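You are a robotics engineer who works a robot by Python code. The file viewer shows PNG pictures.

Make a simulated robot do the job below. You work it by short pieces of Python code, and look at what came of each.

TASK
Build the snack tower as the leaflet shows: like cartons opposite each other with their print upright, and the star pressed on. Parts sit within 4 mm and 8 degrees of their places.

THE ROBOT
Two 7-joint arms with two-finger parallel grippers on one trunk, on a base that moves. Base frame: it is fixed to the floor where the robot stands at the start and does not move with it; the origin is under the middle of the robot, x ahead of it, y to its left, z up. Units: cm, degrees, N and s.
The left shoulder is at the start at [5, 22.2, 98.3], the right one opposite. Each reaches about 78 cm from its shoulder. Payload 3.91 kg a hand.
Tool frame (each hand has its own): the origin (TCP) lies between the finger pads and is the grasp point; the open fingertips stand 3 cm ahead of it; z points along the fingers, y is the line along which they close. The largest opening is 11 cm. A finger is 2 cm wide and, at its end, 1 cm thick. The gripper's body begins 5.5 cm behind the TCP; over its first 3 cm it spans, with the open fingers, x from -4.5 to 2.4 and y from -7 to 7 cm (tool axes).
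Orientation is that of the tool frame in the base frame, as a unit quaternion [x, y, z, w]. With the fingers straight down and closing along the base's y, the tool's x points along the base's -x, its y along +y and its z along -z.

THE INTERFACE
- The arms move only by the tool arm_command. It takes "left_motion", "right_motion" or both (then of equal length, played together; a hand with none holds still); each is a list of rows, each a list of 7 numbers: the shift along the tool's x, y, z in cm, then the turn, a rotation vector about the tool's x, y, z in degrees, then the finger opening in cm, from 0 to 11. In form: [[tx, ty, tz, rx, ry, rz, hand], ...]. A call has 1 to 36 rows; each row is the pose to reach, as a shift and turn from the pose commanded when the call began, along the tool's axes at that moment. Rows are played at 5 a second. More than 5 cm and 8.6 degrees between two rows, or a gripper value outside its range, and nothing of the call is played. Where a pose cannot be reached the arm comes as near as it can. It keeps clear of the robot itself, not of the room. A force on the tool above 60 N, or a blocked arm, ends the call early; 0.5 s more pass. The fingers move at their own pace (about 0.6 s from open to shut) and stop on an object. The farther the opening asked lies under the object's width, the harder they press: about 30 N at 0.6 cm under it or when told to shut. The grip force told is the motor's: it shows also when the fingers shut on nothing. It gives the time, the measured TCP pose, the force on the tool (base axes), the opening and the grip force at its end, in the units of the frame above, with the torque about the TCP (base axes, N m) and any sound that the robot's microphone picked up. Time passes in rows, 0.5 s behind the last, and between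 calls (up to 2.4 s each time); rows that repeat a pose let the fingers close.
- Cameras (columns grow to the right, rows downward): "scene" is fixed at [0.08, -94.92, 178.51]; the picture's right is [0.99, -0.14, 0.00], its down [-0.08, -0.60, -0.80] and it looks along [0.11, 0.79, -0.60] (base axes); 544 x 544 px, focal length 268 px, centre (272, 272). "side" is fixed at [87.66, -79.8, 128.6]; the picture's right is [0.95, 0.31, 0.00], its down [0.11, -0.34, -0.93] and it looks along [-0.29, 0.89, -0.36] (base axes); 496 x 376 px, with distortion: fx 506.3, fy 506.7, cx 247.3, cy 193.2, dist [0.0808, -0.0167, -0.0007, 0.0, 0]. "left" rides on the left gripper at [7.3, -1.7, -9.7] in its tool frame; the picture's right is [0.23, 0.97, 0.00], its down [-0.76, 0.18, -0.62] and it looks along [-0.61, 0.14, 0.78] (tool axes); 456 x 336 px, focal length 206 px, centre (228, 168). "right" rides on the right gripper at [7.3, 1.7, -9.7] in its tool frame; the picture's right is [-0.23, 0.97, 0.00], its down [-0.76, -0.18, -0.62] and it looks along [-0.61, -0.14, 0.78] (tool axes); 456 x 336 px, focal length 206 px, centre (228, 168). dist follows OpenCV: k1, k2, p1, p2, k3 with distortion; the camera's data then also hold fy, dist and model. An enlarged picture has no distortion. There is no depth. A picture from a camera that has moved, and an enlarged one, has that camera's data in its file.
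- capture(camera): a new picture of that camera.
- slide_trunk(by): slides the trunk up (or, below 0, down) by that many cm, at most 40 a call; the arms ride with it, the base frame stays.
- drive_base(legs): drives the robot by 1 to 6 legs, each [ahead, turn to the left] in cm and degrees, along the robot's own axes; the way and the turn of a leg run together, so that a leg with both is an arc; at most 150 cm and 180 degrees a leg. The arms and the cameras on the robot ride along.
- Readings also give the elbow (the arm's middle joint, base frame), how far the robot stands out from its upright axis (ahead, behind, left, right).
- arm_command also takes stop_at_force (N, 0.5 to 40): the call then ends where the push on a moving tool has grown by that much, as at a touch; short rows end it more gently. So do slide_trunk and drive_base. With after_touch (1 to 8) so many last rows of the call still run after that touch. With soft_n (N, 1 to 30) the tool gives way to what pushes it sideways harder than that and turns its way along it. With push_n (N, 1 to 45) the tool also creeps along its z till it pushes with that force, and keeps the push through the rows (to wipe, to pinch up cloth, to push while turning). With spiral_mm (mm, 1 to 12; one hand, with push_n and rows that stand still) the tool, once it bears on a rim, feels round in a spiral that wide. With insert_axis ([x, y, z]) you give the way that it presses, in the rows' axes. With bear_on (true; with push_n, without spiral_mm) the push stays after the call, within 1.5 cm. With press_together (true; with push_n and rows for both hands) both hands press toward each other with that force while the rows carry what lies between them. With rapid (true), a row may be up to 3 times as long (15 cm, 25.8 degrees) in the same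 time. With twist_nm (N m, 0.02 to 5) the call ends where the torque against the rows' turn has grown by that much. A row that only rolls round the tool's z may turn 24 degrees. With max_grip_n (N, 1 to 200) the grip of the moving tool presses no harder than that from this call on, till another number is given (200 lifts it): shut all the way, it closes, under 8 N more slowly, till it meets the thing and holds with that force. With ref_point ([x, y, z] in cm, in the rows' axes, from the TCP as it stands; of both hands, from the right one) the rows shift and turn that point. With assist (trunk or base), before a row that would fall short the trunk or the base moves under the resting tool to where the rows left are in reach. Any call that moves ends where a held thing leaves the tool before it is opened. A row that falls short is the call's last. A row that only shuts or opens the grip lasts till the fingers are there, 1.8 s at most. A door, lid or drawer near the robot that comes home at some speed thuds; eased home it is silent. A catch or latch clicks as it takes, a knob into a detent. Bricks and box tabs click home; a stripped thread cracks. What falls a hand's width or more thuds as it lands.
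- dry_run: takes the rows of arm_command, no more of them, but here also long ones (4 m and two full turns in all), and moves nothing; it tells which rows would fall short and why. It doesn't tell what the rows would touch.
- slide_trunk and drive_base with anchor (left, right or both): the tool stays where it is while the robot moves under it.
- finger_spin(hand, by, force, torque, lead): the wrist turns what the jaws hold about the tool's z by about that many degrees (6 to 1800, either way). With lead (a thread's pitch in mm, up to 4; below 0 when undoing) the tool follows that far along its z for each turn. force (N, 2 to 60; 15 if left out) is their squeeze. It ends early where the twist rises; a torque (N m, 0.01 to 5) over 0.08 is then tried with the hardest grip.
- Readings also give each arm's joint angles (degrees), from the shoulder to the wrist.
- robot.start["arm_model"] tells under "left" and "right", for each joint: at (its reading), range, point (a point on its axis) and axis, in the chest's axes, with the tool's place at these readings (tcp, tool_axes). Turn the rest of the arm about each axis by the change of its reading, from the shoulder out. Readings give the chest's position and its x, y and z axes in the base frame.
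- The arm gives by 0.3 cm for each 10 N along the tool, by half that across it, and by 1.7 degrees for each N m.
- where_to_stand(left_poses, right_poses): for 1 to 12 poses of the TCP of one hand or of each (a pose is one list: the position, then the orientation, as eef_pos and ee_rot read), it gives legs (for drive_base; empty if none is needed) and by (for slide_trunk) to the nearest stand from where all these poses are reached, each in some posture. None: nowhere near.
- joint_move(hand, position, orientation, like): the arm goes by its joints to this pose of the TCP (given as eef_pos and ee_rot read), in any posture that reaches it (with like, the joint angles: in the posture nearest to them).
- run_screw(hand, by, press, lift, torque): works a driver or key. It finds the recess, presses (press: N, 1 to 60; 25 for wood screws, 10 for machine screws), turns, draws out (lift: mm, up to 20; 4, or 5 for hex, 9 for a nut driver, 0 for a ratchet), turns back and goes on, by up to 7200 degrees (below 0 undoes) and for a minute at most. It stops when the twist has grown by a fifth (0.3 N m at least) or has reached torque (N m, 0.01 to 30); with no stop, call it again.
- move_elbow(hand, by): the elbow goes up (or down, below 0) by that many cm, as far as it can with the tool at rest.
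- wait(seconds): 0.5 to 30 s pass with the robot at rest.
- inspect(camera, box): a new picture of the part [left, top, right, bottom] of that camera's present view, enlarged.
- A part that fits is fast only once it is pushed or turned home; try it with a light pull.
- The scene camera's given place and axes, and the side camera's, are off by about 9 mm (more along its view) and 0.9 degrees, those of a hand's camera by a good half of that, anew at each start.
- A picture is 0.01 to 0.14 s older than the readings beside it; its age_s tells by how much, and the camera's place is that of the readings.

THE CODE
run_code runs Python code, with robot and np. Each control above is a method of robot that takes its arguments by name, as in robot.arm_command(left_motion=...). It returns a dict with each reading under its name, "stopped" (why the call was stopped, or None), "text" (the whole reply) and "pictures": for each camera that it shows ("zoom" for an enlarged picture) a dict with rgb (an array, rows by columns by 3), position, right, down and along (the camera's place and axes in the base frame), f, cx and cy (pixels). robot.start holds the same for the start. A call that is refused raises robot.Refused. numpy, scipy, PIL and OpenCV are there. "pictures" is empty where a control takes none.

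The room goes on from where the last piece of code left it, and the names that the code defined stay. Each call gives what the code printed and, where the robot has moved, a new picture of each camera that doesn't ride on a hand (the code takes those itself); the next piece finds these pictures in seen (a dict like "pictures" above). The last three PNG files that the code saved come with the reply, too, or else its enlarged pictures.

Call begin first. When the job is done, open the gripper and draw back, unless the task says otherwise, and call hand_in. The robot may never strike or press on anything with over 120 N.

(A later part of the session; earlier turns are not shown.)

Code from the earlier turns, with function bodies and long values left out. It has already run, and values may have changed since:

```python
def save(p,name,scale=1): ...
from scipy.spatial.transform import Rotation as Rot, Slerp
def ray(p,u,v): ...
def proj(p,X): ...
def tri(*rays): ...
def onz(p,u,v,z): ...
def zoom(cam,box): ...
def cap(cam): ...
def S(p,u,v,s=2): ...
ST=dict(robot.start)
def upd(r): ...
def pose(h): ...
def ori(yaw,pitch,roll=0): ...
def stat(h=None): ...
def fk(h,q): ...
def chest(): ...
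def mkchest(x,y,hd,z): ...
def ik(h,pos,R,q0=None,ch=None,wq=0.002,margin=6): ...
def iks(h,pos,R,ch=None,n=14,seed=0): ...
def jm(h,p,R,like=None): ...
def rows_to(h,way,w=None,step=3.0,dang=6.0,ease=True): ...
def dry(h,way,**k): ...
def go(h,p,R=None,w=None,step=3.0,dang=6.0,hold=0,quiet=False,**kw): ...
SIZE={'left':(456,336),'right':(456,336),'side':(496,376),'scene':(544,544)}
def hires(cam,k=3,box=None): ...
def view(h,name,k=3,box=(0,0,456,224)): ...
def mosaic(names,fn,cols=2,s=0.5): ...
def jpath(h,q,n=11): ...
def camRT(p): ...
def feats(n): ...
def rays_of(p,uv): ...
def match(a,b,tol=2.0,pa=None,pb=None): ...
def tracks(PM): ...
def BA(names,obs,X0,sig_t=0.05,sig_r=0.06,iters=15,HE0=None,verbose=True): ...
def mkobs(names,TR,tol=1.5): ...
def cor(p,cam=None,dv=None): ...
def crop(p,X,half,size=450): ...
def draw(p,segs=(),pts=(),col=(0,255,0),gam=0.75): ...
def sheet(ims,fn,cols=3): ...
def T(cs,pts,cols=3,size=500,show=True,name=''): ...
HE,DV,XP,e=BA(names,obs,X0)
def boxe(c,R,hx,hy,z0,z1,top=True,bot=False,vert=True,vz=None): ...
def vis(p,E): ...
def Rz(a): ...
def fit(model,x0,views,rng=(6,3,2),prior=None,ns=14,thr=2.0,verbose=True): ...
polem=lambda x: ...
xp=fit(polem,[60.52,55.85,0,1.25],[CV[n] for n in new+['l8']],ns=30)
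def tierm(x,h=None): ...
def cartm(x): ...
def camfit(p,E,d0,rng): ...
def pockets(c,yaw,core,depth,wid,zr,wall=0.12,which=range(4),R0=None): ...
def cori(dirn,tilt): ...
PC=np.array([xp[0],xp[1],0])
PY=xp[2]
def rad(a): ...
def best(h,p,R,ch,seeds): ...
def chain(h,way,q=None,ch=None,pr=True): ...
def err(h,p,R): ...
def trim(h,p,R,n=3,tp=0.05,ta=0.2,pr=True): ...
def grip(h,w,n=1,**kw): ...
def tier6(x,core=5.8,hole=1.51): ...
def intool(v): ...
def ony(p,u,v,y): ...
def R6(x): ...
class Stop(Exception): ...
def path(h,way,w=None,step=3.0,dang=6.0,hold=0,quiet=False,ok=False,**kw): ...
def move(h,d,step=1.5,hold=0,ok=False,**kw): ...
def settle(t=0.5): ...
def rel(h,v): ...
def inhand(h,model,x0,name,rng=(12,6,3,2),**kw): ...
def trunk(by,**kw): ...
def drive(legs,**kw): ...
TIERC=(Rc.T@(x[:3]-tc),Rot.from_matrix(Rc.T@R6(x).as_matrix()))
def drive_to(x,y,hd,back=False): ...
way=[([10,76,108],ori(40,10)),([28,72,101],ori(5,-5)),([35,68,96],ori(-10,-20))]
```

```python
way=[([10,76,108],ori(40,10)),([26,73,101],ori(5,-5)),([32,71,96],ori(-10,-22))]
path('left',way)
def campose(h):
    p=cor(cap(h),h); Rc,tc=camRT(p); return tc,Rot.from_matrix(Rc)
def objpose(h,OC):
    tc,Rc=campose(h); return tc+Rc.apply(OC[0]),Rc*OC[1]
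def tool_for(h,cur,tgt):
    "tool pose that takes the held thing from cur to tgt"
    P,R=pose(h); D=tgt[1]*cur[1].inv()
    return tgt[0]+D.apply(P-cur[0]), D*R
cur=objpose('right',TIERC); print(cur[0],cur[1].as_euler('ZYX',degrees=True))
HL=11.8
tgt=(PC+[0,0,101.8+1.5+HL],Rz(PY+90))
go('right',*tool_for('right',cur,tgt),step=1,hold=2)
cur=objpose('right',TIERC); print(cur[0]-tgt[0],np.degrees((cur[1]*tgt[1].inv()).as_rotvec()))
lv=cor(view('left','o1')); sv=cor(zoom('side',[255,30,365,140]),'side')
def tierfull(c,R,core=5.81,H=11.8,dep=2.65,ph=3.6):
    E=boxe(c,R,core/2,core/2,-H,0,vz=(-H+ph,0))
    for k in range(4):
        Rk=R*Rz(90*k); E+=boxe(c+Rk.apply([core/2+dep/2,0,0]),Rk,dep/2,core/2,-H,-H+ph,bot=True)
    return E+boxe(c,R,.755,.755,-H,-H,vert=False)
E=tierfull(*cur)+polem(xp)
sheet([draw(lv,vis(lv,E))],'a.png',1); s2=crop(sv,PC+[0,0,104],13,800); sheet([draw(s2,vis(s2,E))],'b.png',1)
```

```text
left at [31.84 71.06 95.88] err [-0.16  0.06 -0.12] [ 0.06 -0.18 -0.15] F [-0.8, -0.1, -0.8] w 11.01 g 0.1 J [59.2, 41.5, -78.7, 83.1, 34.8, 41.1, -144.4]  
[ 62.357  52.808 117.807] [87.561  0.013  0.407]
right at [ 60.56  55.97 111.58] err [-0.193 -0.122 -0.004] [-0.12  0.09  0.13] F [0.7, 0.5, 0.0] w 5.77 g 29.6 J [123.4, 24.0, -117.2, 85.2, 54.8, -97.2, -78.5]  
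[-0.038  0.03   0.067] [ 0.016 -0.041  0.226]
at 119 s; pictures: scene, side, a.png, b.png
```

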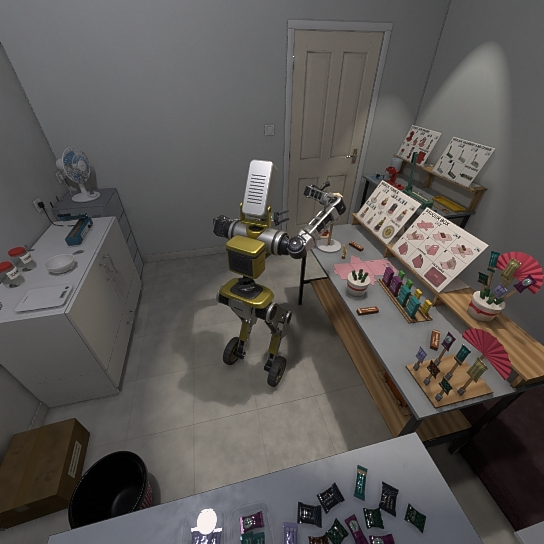

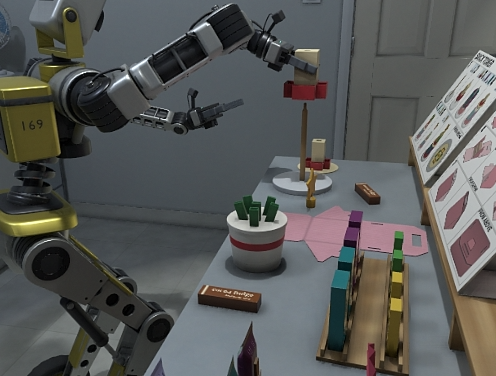

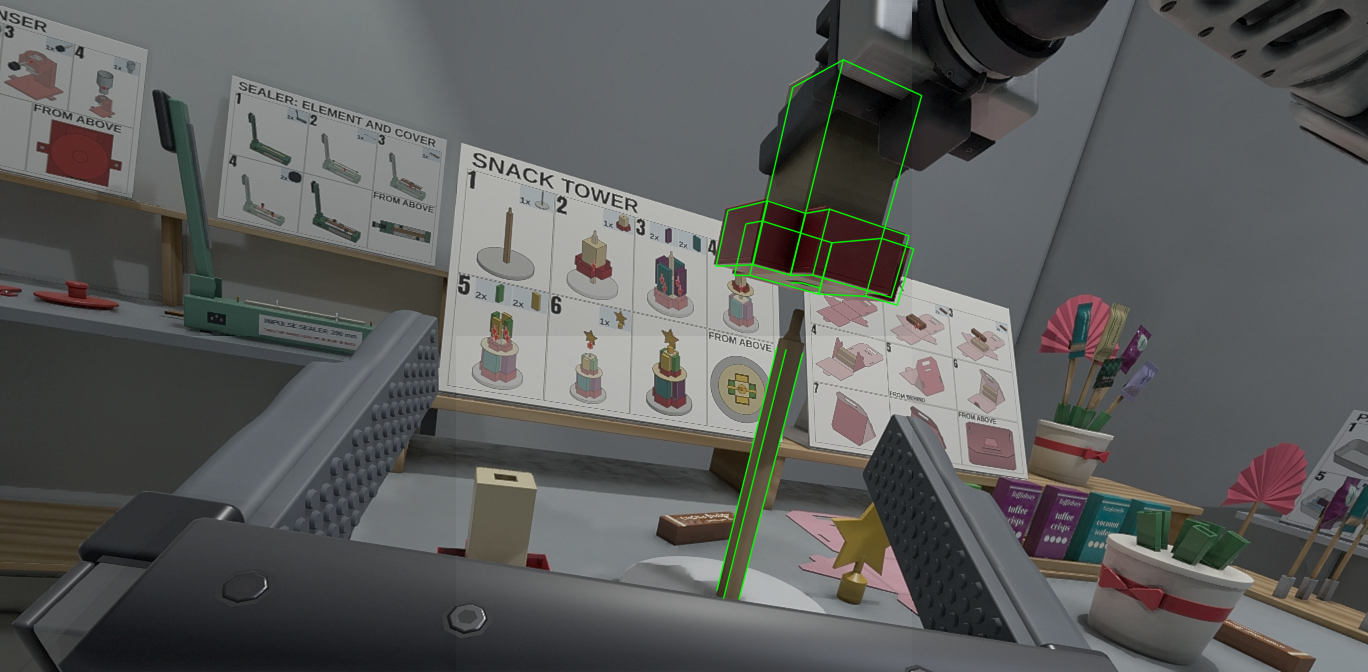

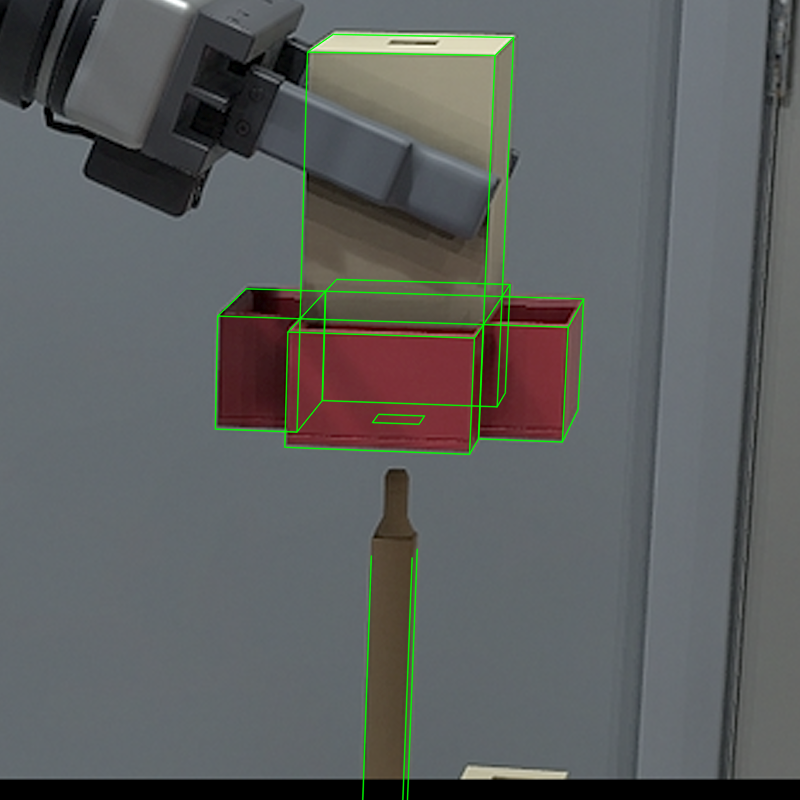

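```python
def zat(cam,X,k=6):
    "enlarged, corrected picture round the point X"
    W,H=SIZE[cam]; p=cor(cap(cam),cam); c=proj(p,X); w,h=W/k,H/k
    x0=np.clip(c[0]-w/2,0,W-w); y0=np.clip(c[1]-h/2,0,H-h)
    return cor(zoom(cam,[round(x0),round(y0),round(x0+w),round(y0+h)]),cam)
lz=zat('left',PC+[0,0,103],5); l2=crop(lz,PC+[0,0,103],7,900)
ax=[(PC+[0,0,98],PC+[0,0,103.4])]
sheet([draw(l2,gam=0.5),draw(l2,vis(l2,E)+ax,gam=0.5)],'a.png',2)
```

```text
at 119 s; pictures: a.png
```

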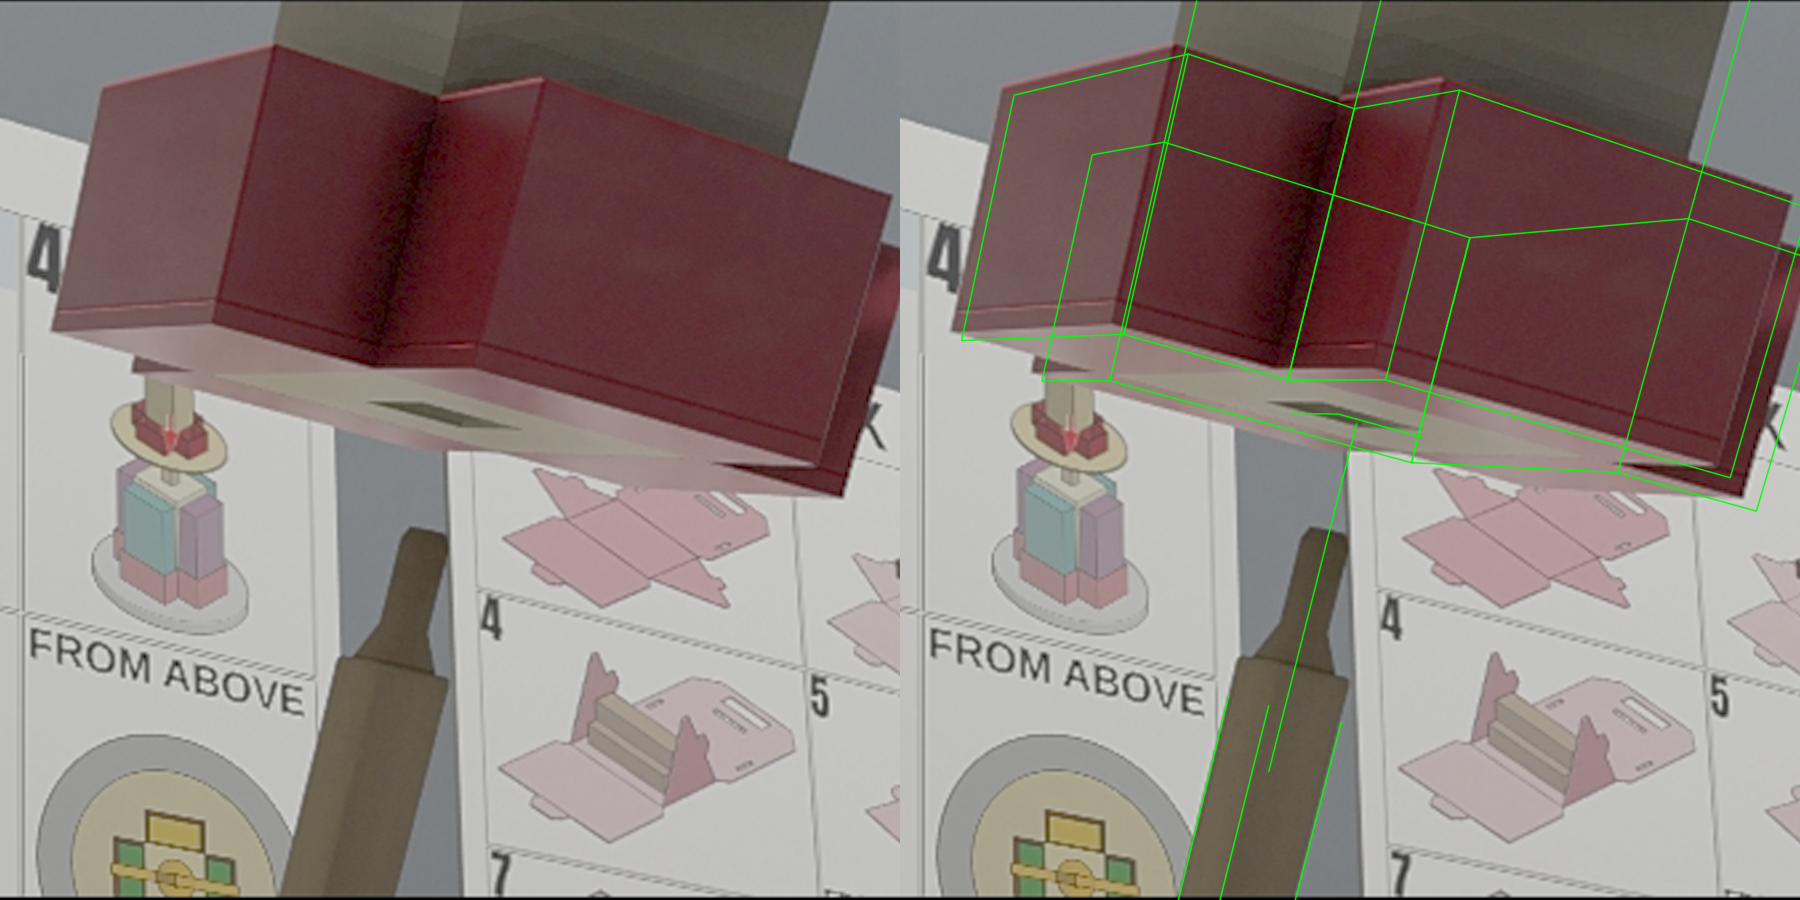

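```python
tc,Rc=campose('right'); ty=pose('right')[1].apply([0,1,0])
HE['right'][:3]+=Rc.inv().apply(-0.15*ty); print(HE['right'])
move('right',[0.03,-0.13,-1.0],step=0.4,hold=1,stop_at_force=4)
move('right',[0,0,-1.8],step=0.4,hold=2,stop_at_force=4)
def check_tier(z,full,OC,h='right',ob='left'):
    cur=objpose(h,OC); print('model off',cur[0]-PC,np.degrees((cur[1]*Rz(PY+90).inv()).as_rotvec()))
    E=full(*cur)+polem(xp)+[(PC+[0,0,z-6],PC+[0,0,z+2],None)]
    l2=crop(zat(ob,PC+[0,0,z],4),PC+[0,0,z],8,900); s2=crop(zat('side',PC+[0,0,z],6),PC+[0,0,z],8,900)
    sheet([draw(l2,vis(l2,E),gam=0.5),draw(s2,vis(s2,E),gam=0.6)],'a.png',2); return l2,s2
l2,s2=check_tier(100.5,tierfull,TIERC)
```

```text
[-0.068  0.137  0.681 -0.084  0.423  0.045]
right at [ 60.72  55.68 110.67] moved [ 0.16 -0.29 -0.91] F [0.2, -0.3, -1.0] w 5.77 stop: None 
right at [ 60.69  55.71 108.89] moved [-0.03  0.03 -1.78] F [-0.2, 0.2, -0.2] w 5.77 stop: None 
model off [ -0.143   0.13  112.435] [-0.161  0.004  0.149]
at 121 s; pictures: scene, side, a.png
```

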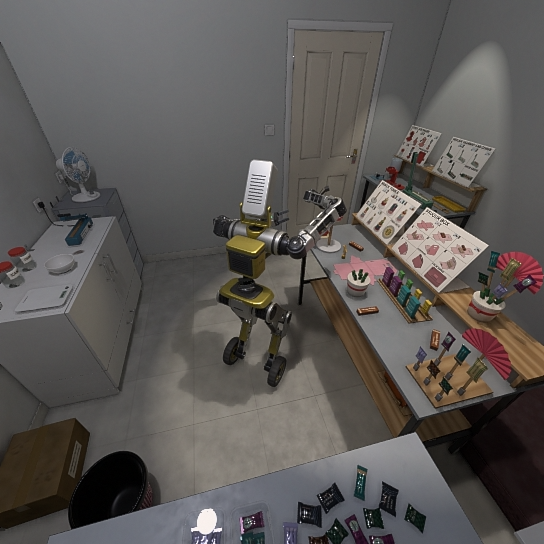

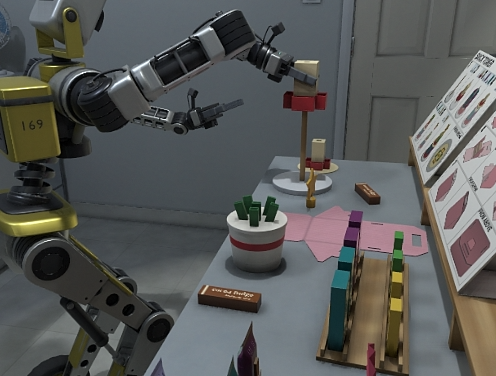

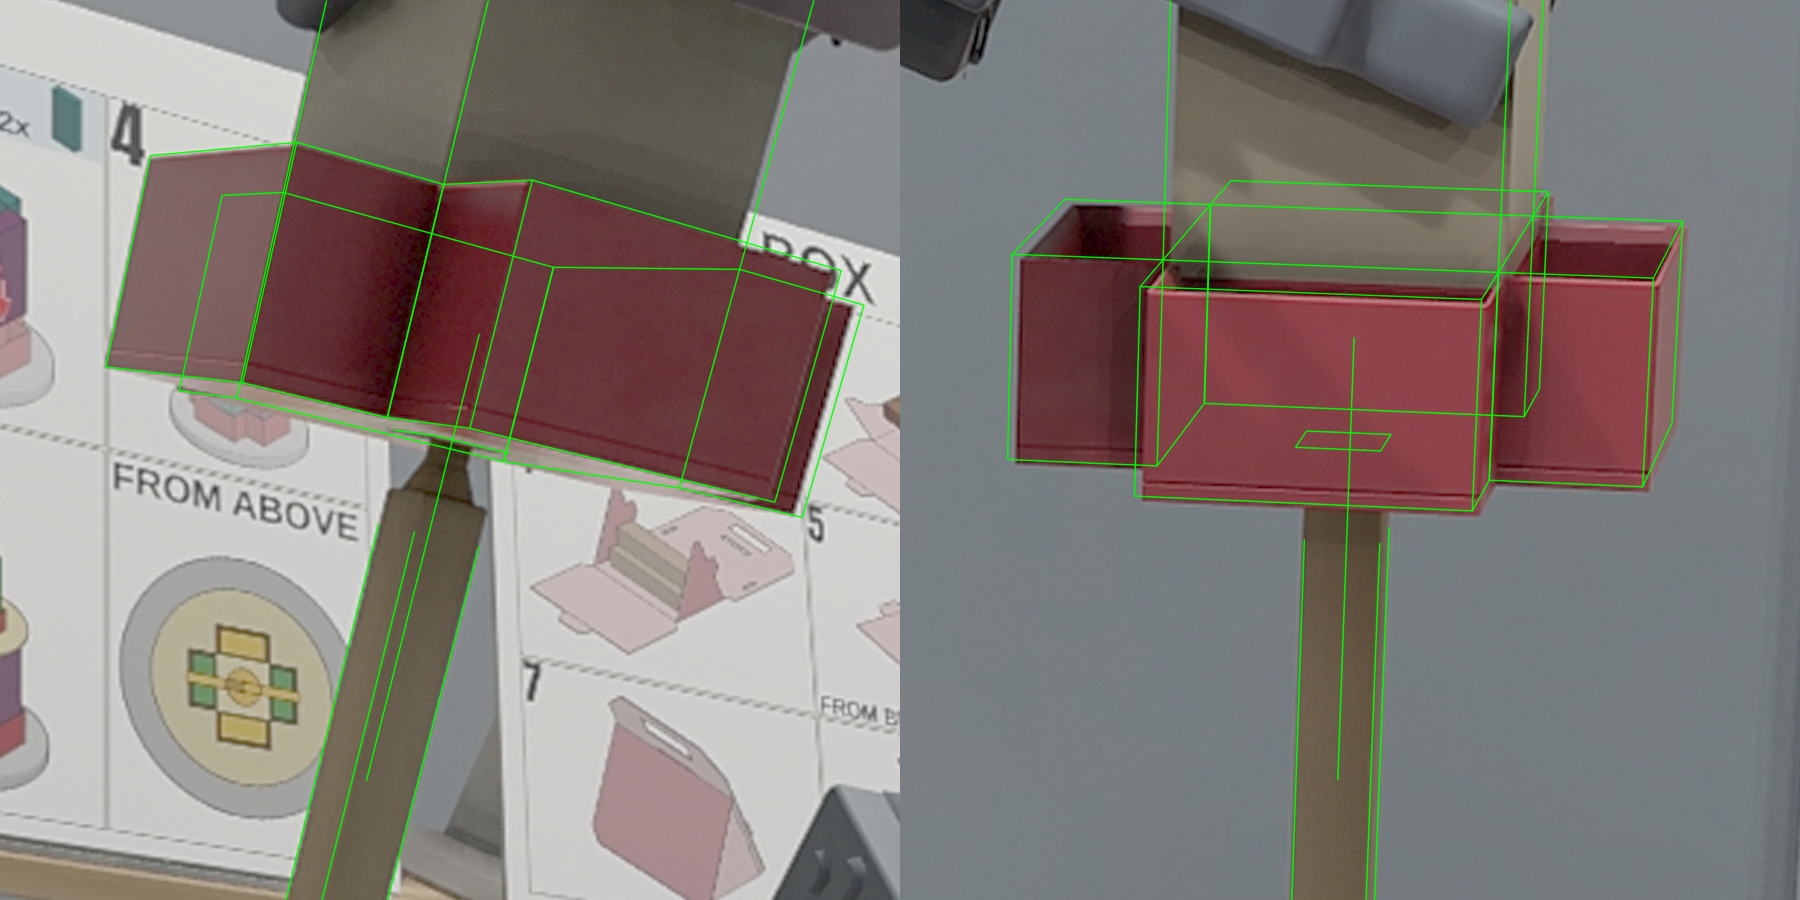

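```python
def shiftfit(v,E,X,rng=(12,6,3),pz=0.5):
    d=np.array(X)-v['position']; lat=np.array([-d[1],d[0],0]); lat/=np.linalg.norm(lat)
    m=lambda x:[(a+lat*x[0]+[0,0,x[1]],b+lat*x[0]+[0,0,x[1]],n) for a,b,n in E]
    x=fit(m,[0,0],[v],rng=rng,prior=[3,pz],verbose=False,ns=20); return lat,x
def silh(v,E):
    "keep only the two outermost upright edges"
    U=[e for e in E if abs((e[1]-e[0])[2])>0.9*np.linalg.norm(e[1]-e[0])]
    def az(e):
        d=(e[0]+e[1])/2-v['position']; d0=np.mean([(u[0]+u[1])/2 for u in U],0)-v['position']; return np.cross(d0,d)[2]/(d0[:2]@d[:2])
    U.sort(key=az); return [(U[0][0],U[0][1],None),(U[-1][0],U[-1][1],None)]
def polez(z0,z1): return boxe([PC[0],PC[1],0],Rz(PY),.68,.68,z0,z1,top=False)
def reloff(views,EA,cA,EB,cB,X,rng=(14,7,4)):
    A=[];b=[];ims=[]
    for v in views:
        ea,eb=silh(v,EA),silh(v,EB)
        lat,xa=shiftfit(v,ea,X,rng,0.01); _,xb=shiftfit(v,eb,X,rng,0.01)
        A.append(lat[:2]); b.append(lat[:2]@(np.array(cA)-cB)[:2]+xa[0]-xb[0])
        ims.append(draw(v,[(p+lat*xa[0],q+lat*xa[0]) for p,q,_ in ea]+[(p+lat*xb[0],q+lat*xb[0]) for p,q,_ in eb],gam=0.55))
        print('  lat',lat[:2],'shift A',xa[0].round(3),'B',xb[0].round(3),'rel',round(b[-1],3))
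    sheet(ims,'a.png',len(ims))
    return np.linalg.lstsq(np.array(A),np.array(b),rcond=None)[0]
def tier_off():
    cur=objpose('right',TIERC); zb=cur[0][2]-HL; X=PC+[0,0,zb-1]
    vs=[crop(zat('left',X,4),X,8,800),crop(zat('side',X,6),X,8,800)]
    o=reloff(vs,tierfull(*cur),cur[0]+cur[1].apply([0,0,-HL+1.8]),polez(min(zb-7,93),min(zb-2,99)),PC,X); print('tier off',o,'bottom',zb,'tilt',np.degrees((cur[1]*Rz(PY+90).inv()).as_rotvec())); return o
o=tier_off()
```

```text
numpy/_core/fromnumeric.py:3860: RuntimeWarning: Mean of empty slice.
  return _methods._mean(a, axis=axis, dtype=dtype,
numpy/_core/_methods.py:144: RuntimeWarning: invalid value encountered in scalar divide
  ret = ret.dtype.type(ret / rcount)
  lat [0.424 0.906] shift A 0.063 B -0.014 rel 0.108
  lat [-0.98  -0.198] shift A -0.134 B -0.115 rel 0.102
tier off [-0.142  0.186] bottom 100.63492815575769 tilt [-0.161  0.004  0.149]
at 121 s; pictures: a.png
```

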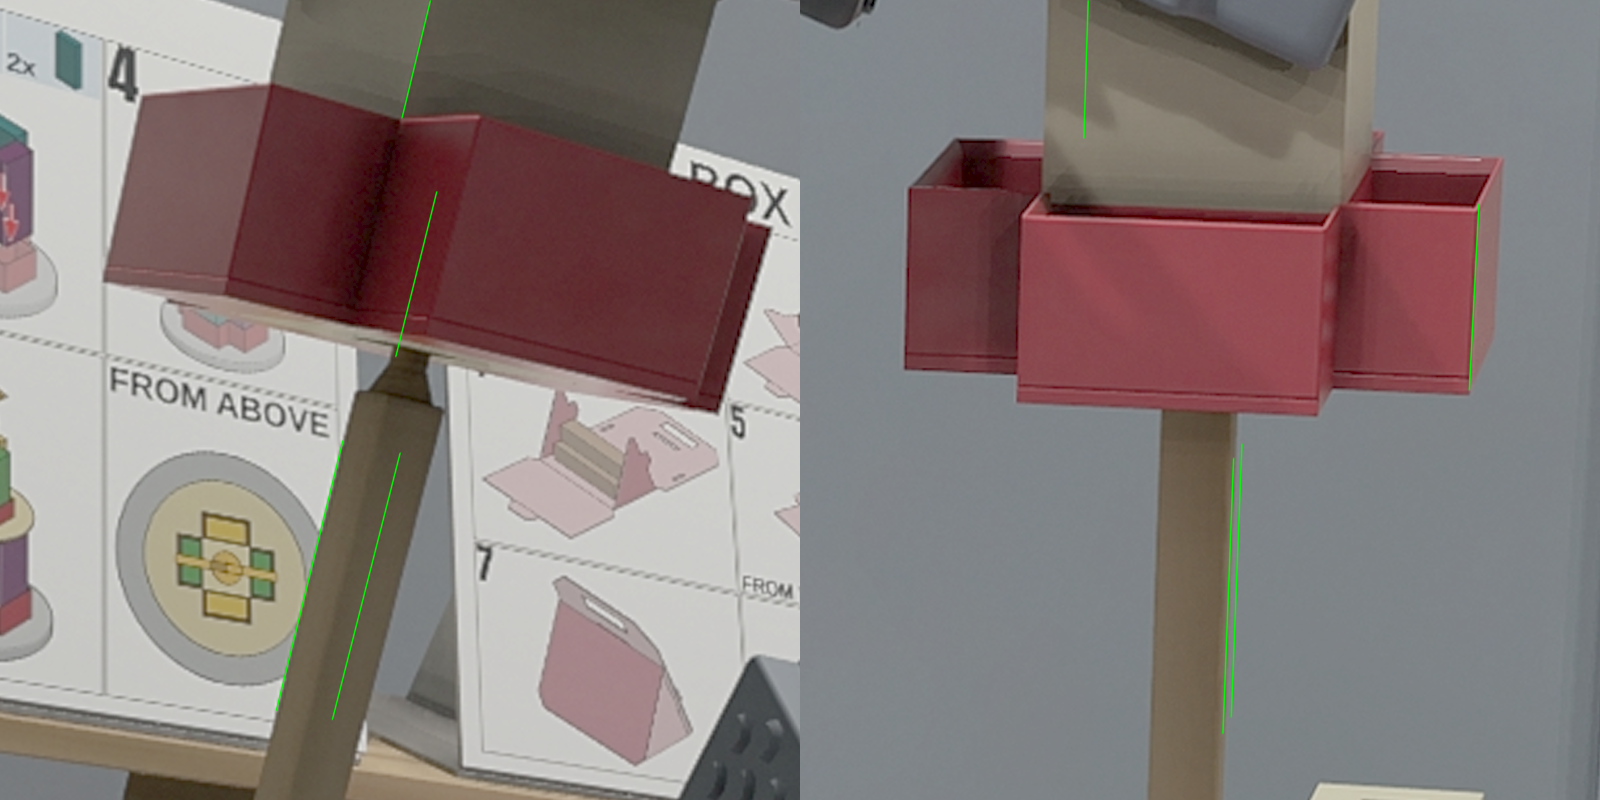

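```python
def silh(v,E):
    U=[e for e in E if abs((e[1]-e[0])[2])>0.9*np.linalg.norm(e[1]-e[0])]
    d0=np.mean([(u[0]+u[1])/2 for u in U],0)-v['position']
    def az(e):
        d=(e[0]+e[1])/2-v['position']; return np.cross(d0,d)[2]/(d0[:2]@d[:2])
    U=sorted(U,key=az); return [(U[0][0],U[0][1],None),(U[-1][0],U[-1][1],None)]
o=tier_off()
```

```text
lat [0.424 0.906] shift A 0.101 B 0.002 rel 0.13
  lat [-0.98  -0.198] shift A -0.129 B 0.001 rel -0.009
tier off [-0.021  0.154] bottom 100.63492815575769 tilt [-0.161  0.004  0.149]
at 121 s; pictures: a.png
```

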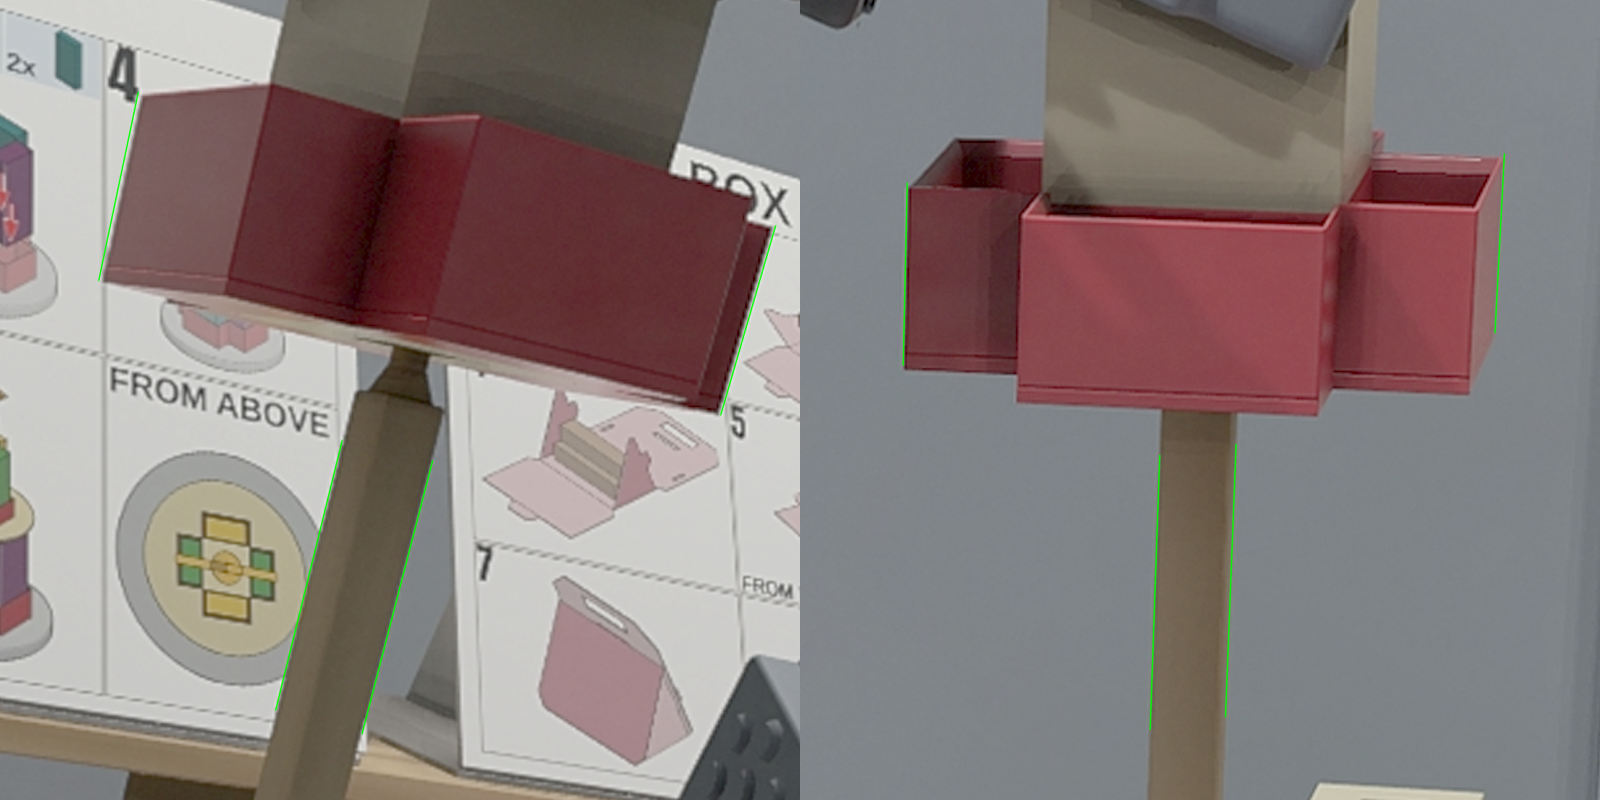

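```python
move('right',[-o[0],-o[1],-0.2],hold=2)
o=tier_off()
if np.abs(o).max()>0.05:
    move('right',[-o[0],-o[1],0],hold=2); o=tier_off()
move('right',[0,0,-2.2],step=0.3,hold=2,stop_at_force=4)
o=tier_off()
```

```text
right at [ 60.61  55.71 108.67] moved [-0.08  0.   -0.22] F [0.0, -0.3, -0.3] w 5.77 stop: None 
  lat [0.424 0.906] shift A 0.07 B 0.005 rel 0.007
  lat [-0.98  -0.198] shift A 0.042 B -0.001 rel -0.061
tier off [ 0.067 -0.023] bottom 100.3536774329912 tilt [-0.109 -0.059  0.223]
right at [ 60.67  55.67 108.44] moved [ 0.06 -0.04 -0.23] F [-0.1, 0.6, -0.2] w 5.77 stop: None 
  lat [0.424 0.906] shift A 0.111 B 0.005 rel -0.003
  lat [-0.98  -0.198] shift A -0.175 B -0.001 rel 0.035
tier off [-0.039  0.014] bottom 100.34410281190327 tilt [ 0.01  -0.019  0.19 ]
right at [ 60.56  55.62 106.49] moved [-0.11 -0.05 -1.95] F [0.7, 0.1, -1.8] w 5.77 stop: None 
  lat [0.424 0.906] shift A 0.149 B 0.001 rel 0.028
  lat [-0.98  -0.198] shift A -0.077 B 0.012 rel 0.047
tier off [-0.06   0.059] bottom 98.06419517245078 tilt [-0.147 -0.079  0.224]
at 125 s; pictures: scene, side, a.png
```

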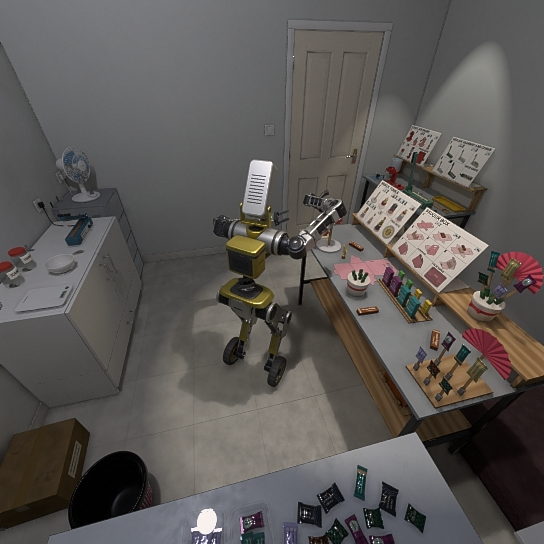

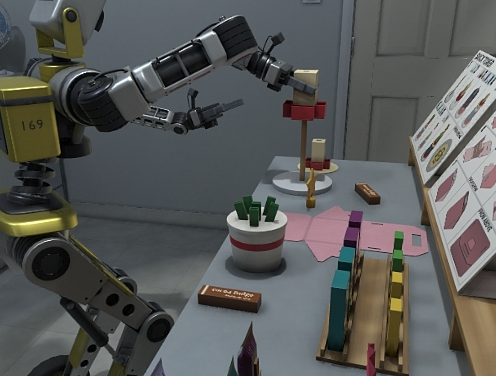

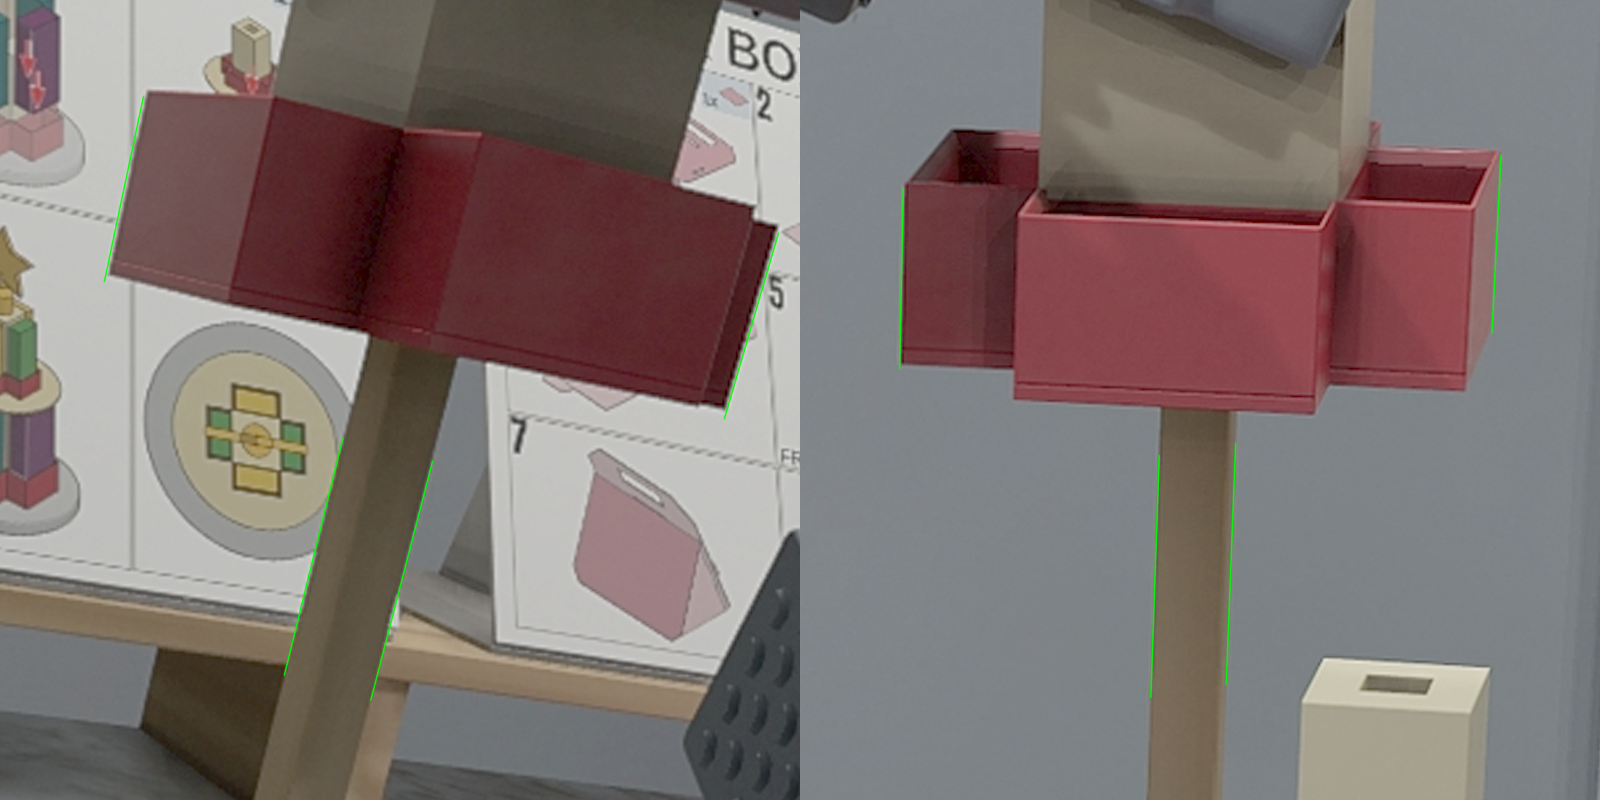

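```python
move('right',[0.04,-0.04,-5],step=0.5,hold=1,stop_at_force=5)
o=tier_off()
move('right',[-o[0]*.8,-o[1]*.8,-5],step=0.5,hold=1,stop_at_force=5)
s2=crop(zat('side',PC+[0,0,90],4),PC+[0,0,90],14,800); cur=objpose('right',TIERC); print(cur[0])
v=cor(view('right','t10')); sheet([draw(s2,vis(s2,polem(xp))),draw(v)[:,300:1100]],'b.png',2)
```

```text
right at [ 60.49  55.7  101.42] moved [-0.07  0.08 -5.07] F [0.9, 0.1, -0.6] w 5.77 stop: None 
  lat [0.424 0.906] shift A 0.038 B -0.003 rel -0.02
  lat [-0.98  -0.198] shift A -0.051 B 0.008 rel 0.054
tier off [-0.056  0.004] bottom 93.2814453493359 tilt [-0.075 -0.026  0.32 ]
right at [60.66 55.65 96.48] moved [ 0.17 -0.05 -4.94] F [0.0, 0.0, -0.6] w 5.77 stop: None 
[60.478 55.805 99.954]
at 130 s; pictures: scene, side, a.png, b.png
```

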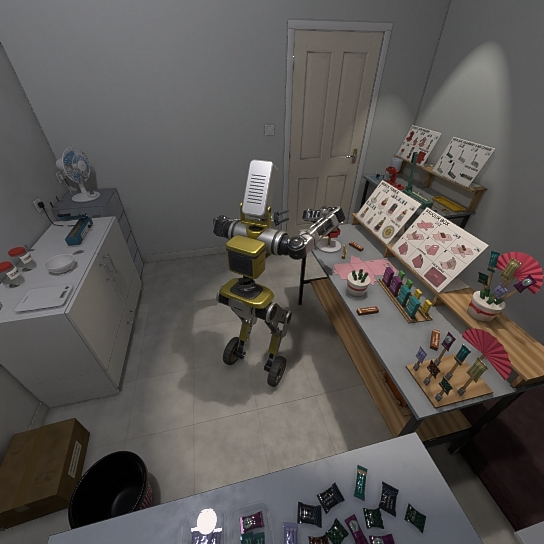

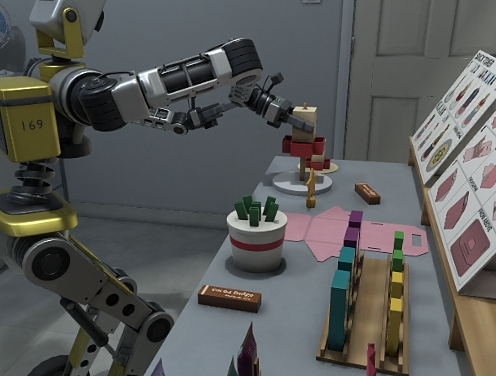

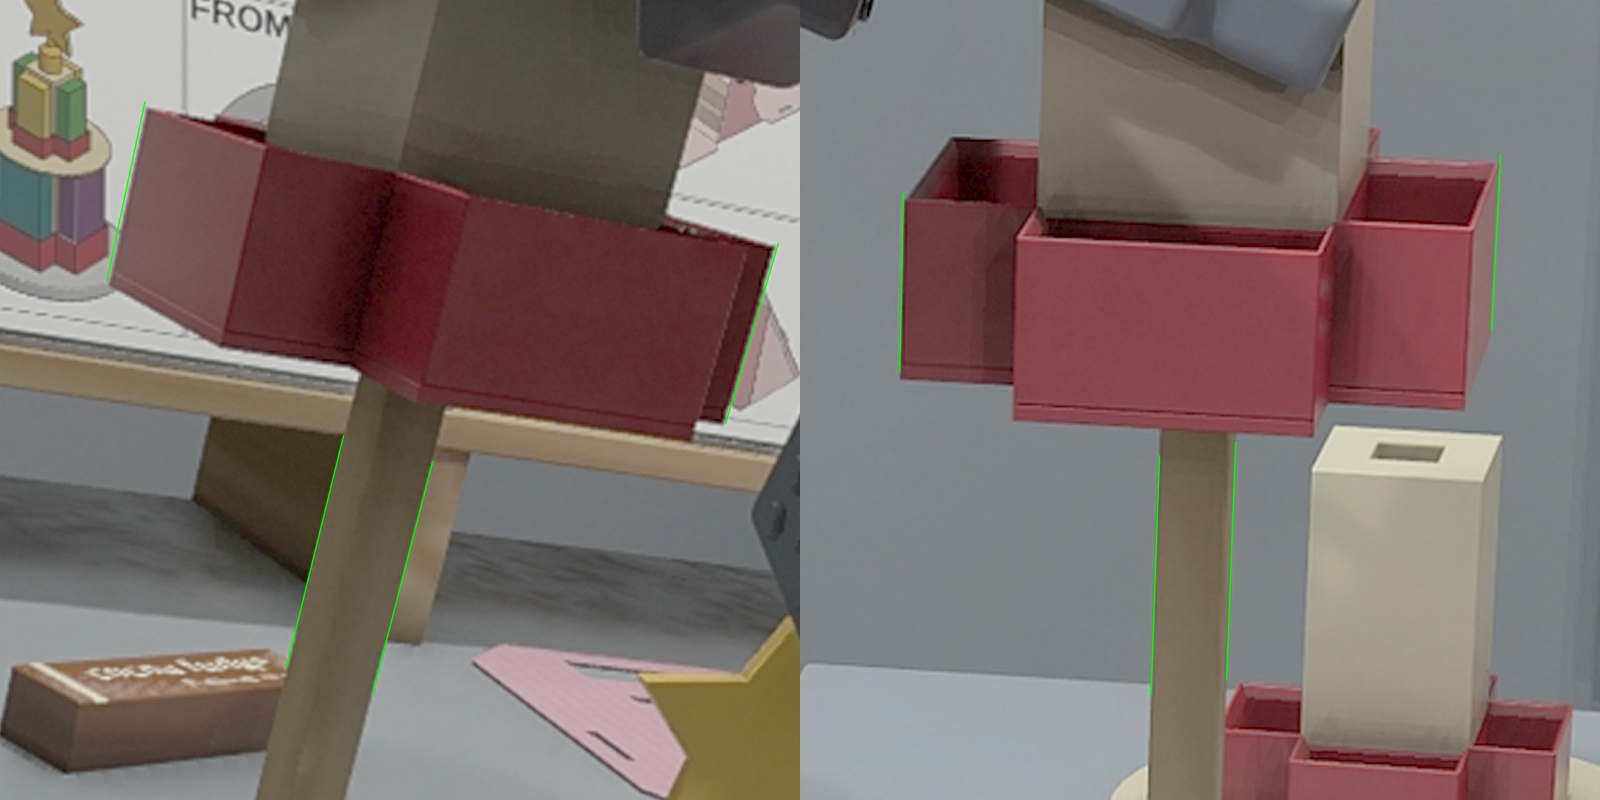

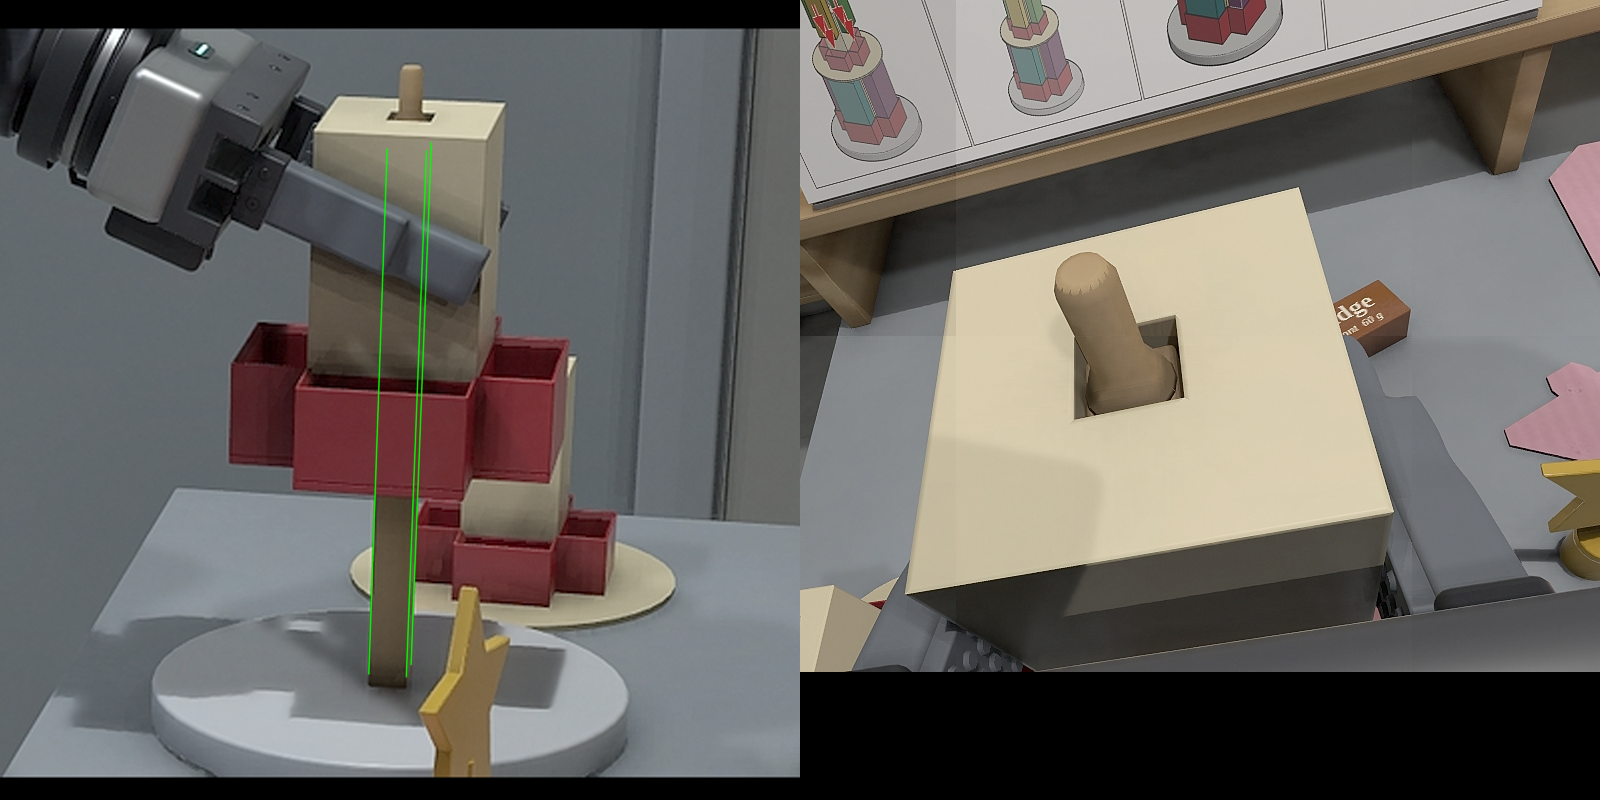

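```python
move('right',[0,0,-7.5],step=0.5,hold=1,stop_at_force=5)
r=move('right',[0,0,-1.6],step=0.15,hold=1,stop_at_force=4,ok=True)
settle(); stat('right'); cur=objpose('right',TIERC); print(cur[0])
s2=crop(zat('side',PC+[0,0,88],4),PC+[0,0,88],14,800)
v=cor(view('right','t11')); sheet([draw(s2,vis(s2,polem(xp))),draw(v)[:,300:1100]],'b.png',2)
```

```text
right at [60.64 55.57 88.91] moved [-0.02 -0.08 -7.57] F [-0.6, -0.6, -1.1] w 5.77 stop: None 
right at [60.62 55.72 87.78] moved [-0.02  0.15 -1.13] F [-0.4, -0.5, 0.0] w 5.77 stop: stopped in row 11 (right hand): the force on the tool changed by as much as was asked; the commanded pose now lies on the row's line, as far along as the tool got ["stopped in row 11 (right hand): the force on the tool changed by as much as was asked; the commanded pose now lies on the row's line, as far along as the tool got"]
right p [60.62 55.72 87.78] q [ 0.827  0.037  0.56  -0.023] F [0.2, 0.5, 0.8] w 5.77 g 30.1 J [98.5, 20.9, -127.0, 85.5, 40.3, -92.3, -53.5] elb [50.86, 30.86, 110.07]
base [6.21, 22.02, 54.3] chest [5.92, 22.13, 107.04] out [64.2, 29.3, 47.3, 38.7] stopped None t 136.9
[60.499 55.76  91.341]
at 137 s; pictures: scene, side, b.png
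```

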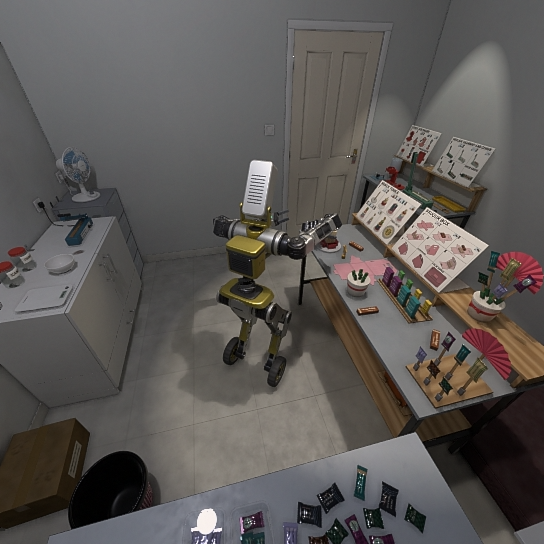

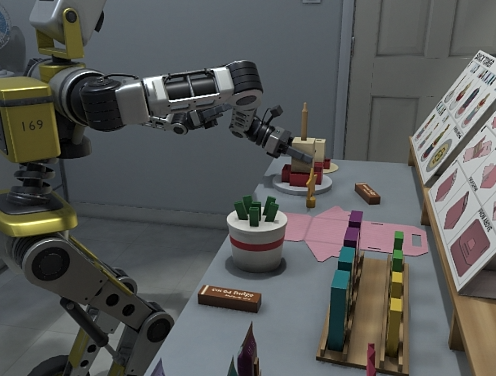

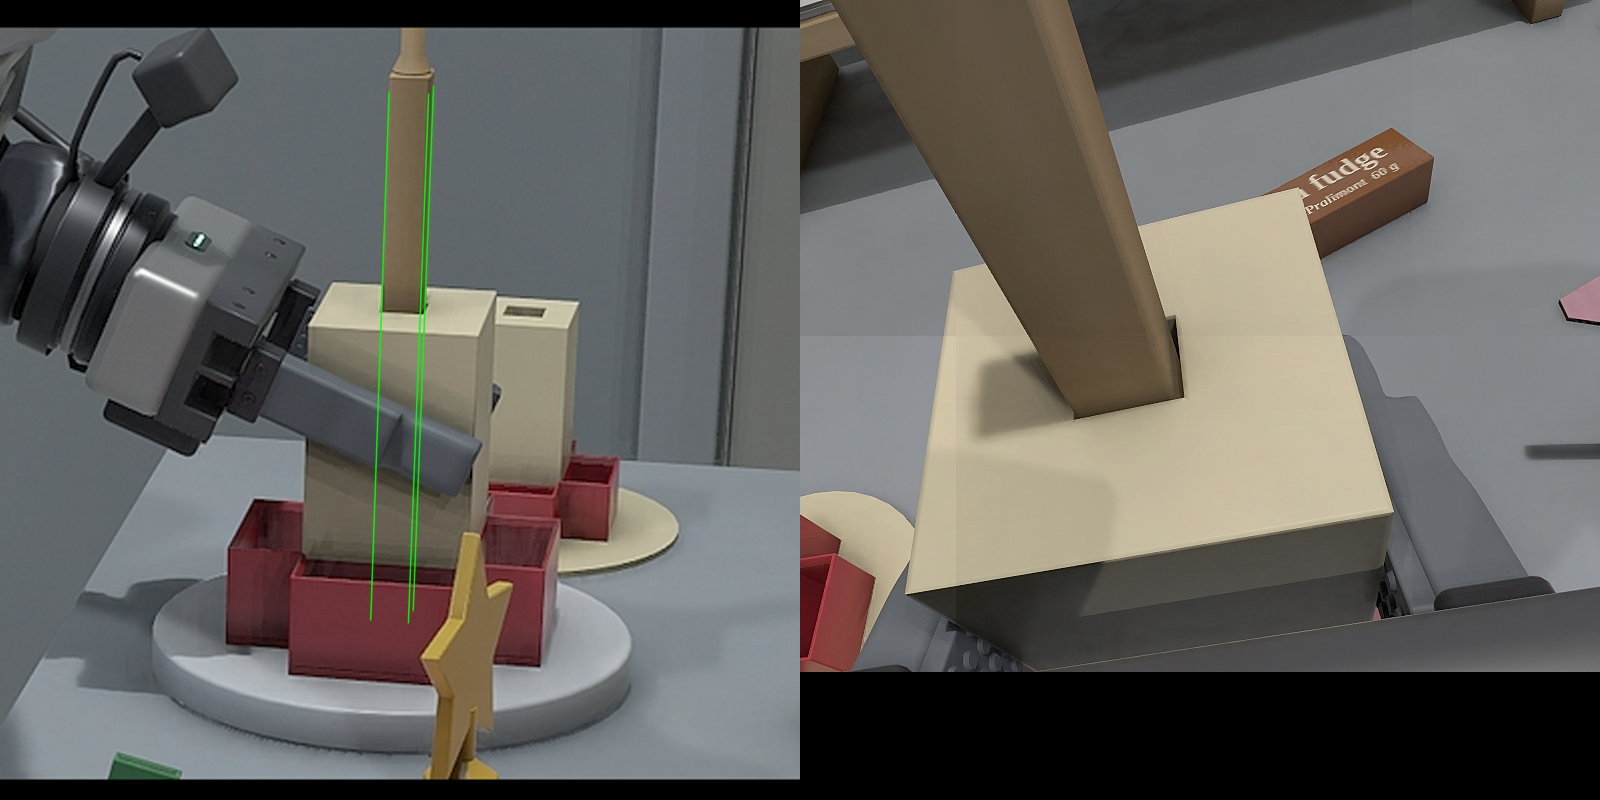

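```python
grip('right',8.5,3)
go('left',[24,80,100],ori(-15,-5),quiet=True)
zt=pose('right')[1].apply([0,0,1])
move('right',-8*zt,step=1.2,hold=1)
va=cor(view('right','s1'))
move('right',[0,0,10],step=2,hold=1)
vb=cor(view('right','s2')); vl=cor(view('left','s3')); vs_=zat('side',PC+[0,0,88],5)
xL=fit(tierm,[*PC[:2],91.35,PY,5.81,1.51],[va,vb,vl,vs_],rng=(6,3,2),prior=[1,1,1,50,.001,.001])
E=tierfull(xL[:3],Rz(xL[3]))+polez(92,99)
sheet([draw(c,vis(c,E)) for c in [crop(q,PC+[0,0,87],9,600) for q in (va,vb,vl,vs_)]],'a.png',2)
```

```text
right grip w 8.48 g 0.0 F [-0.4, 0.7, 0.2] p [60.61, 55.71, 87.9] None
right at [53.27 55.11 90.82] moved [-7.35 -0.6   2.93] F [-0.1, -0.3, 0.4] w 8.48 stop: None 
right at [ 53.16  54.98 100.86] moved [-0.11 -0.13 10.04] F [0.1, 0.1, -0.7] w 8.48 stop: None 
fit [60.605 55.77  91.349  4.06   5.75   1.51 ] n 318 med 0.54 inl 0.69
at 143 s; pictures: scene, side, a.png
```

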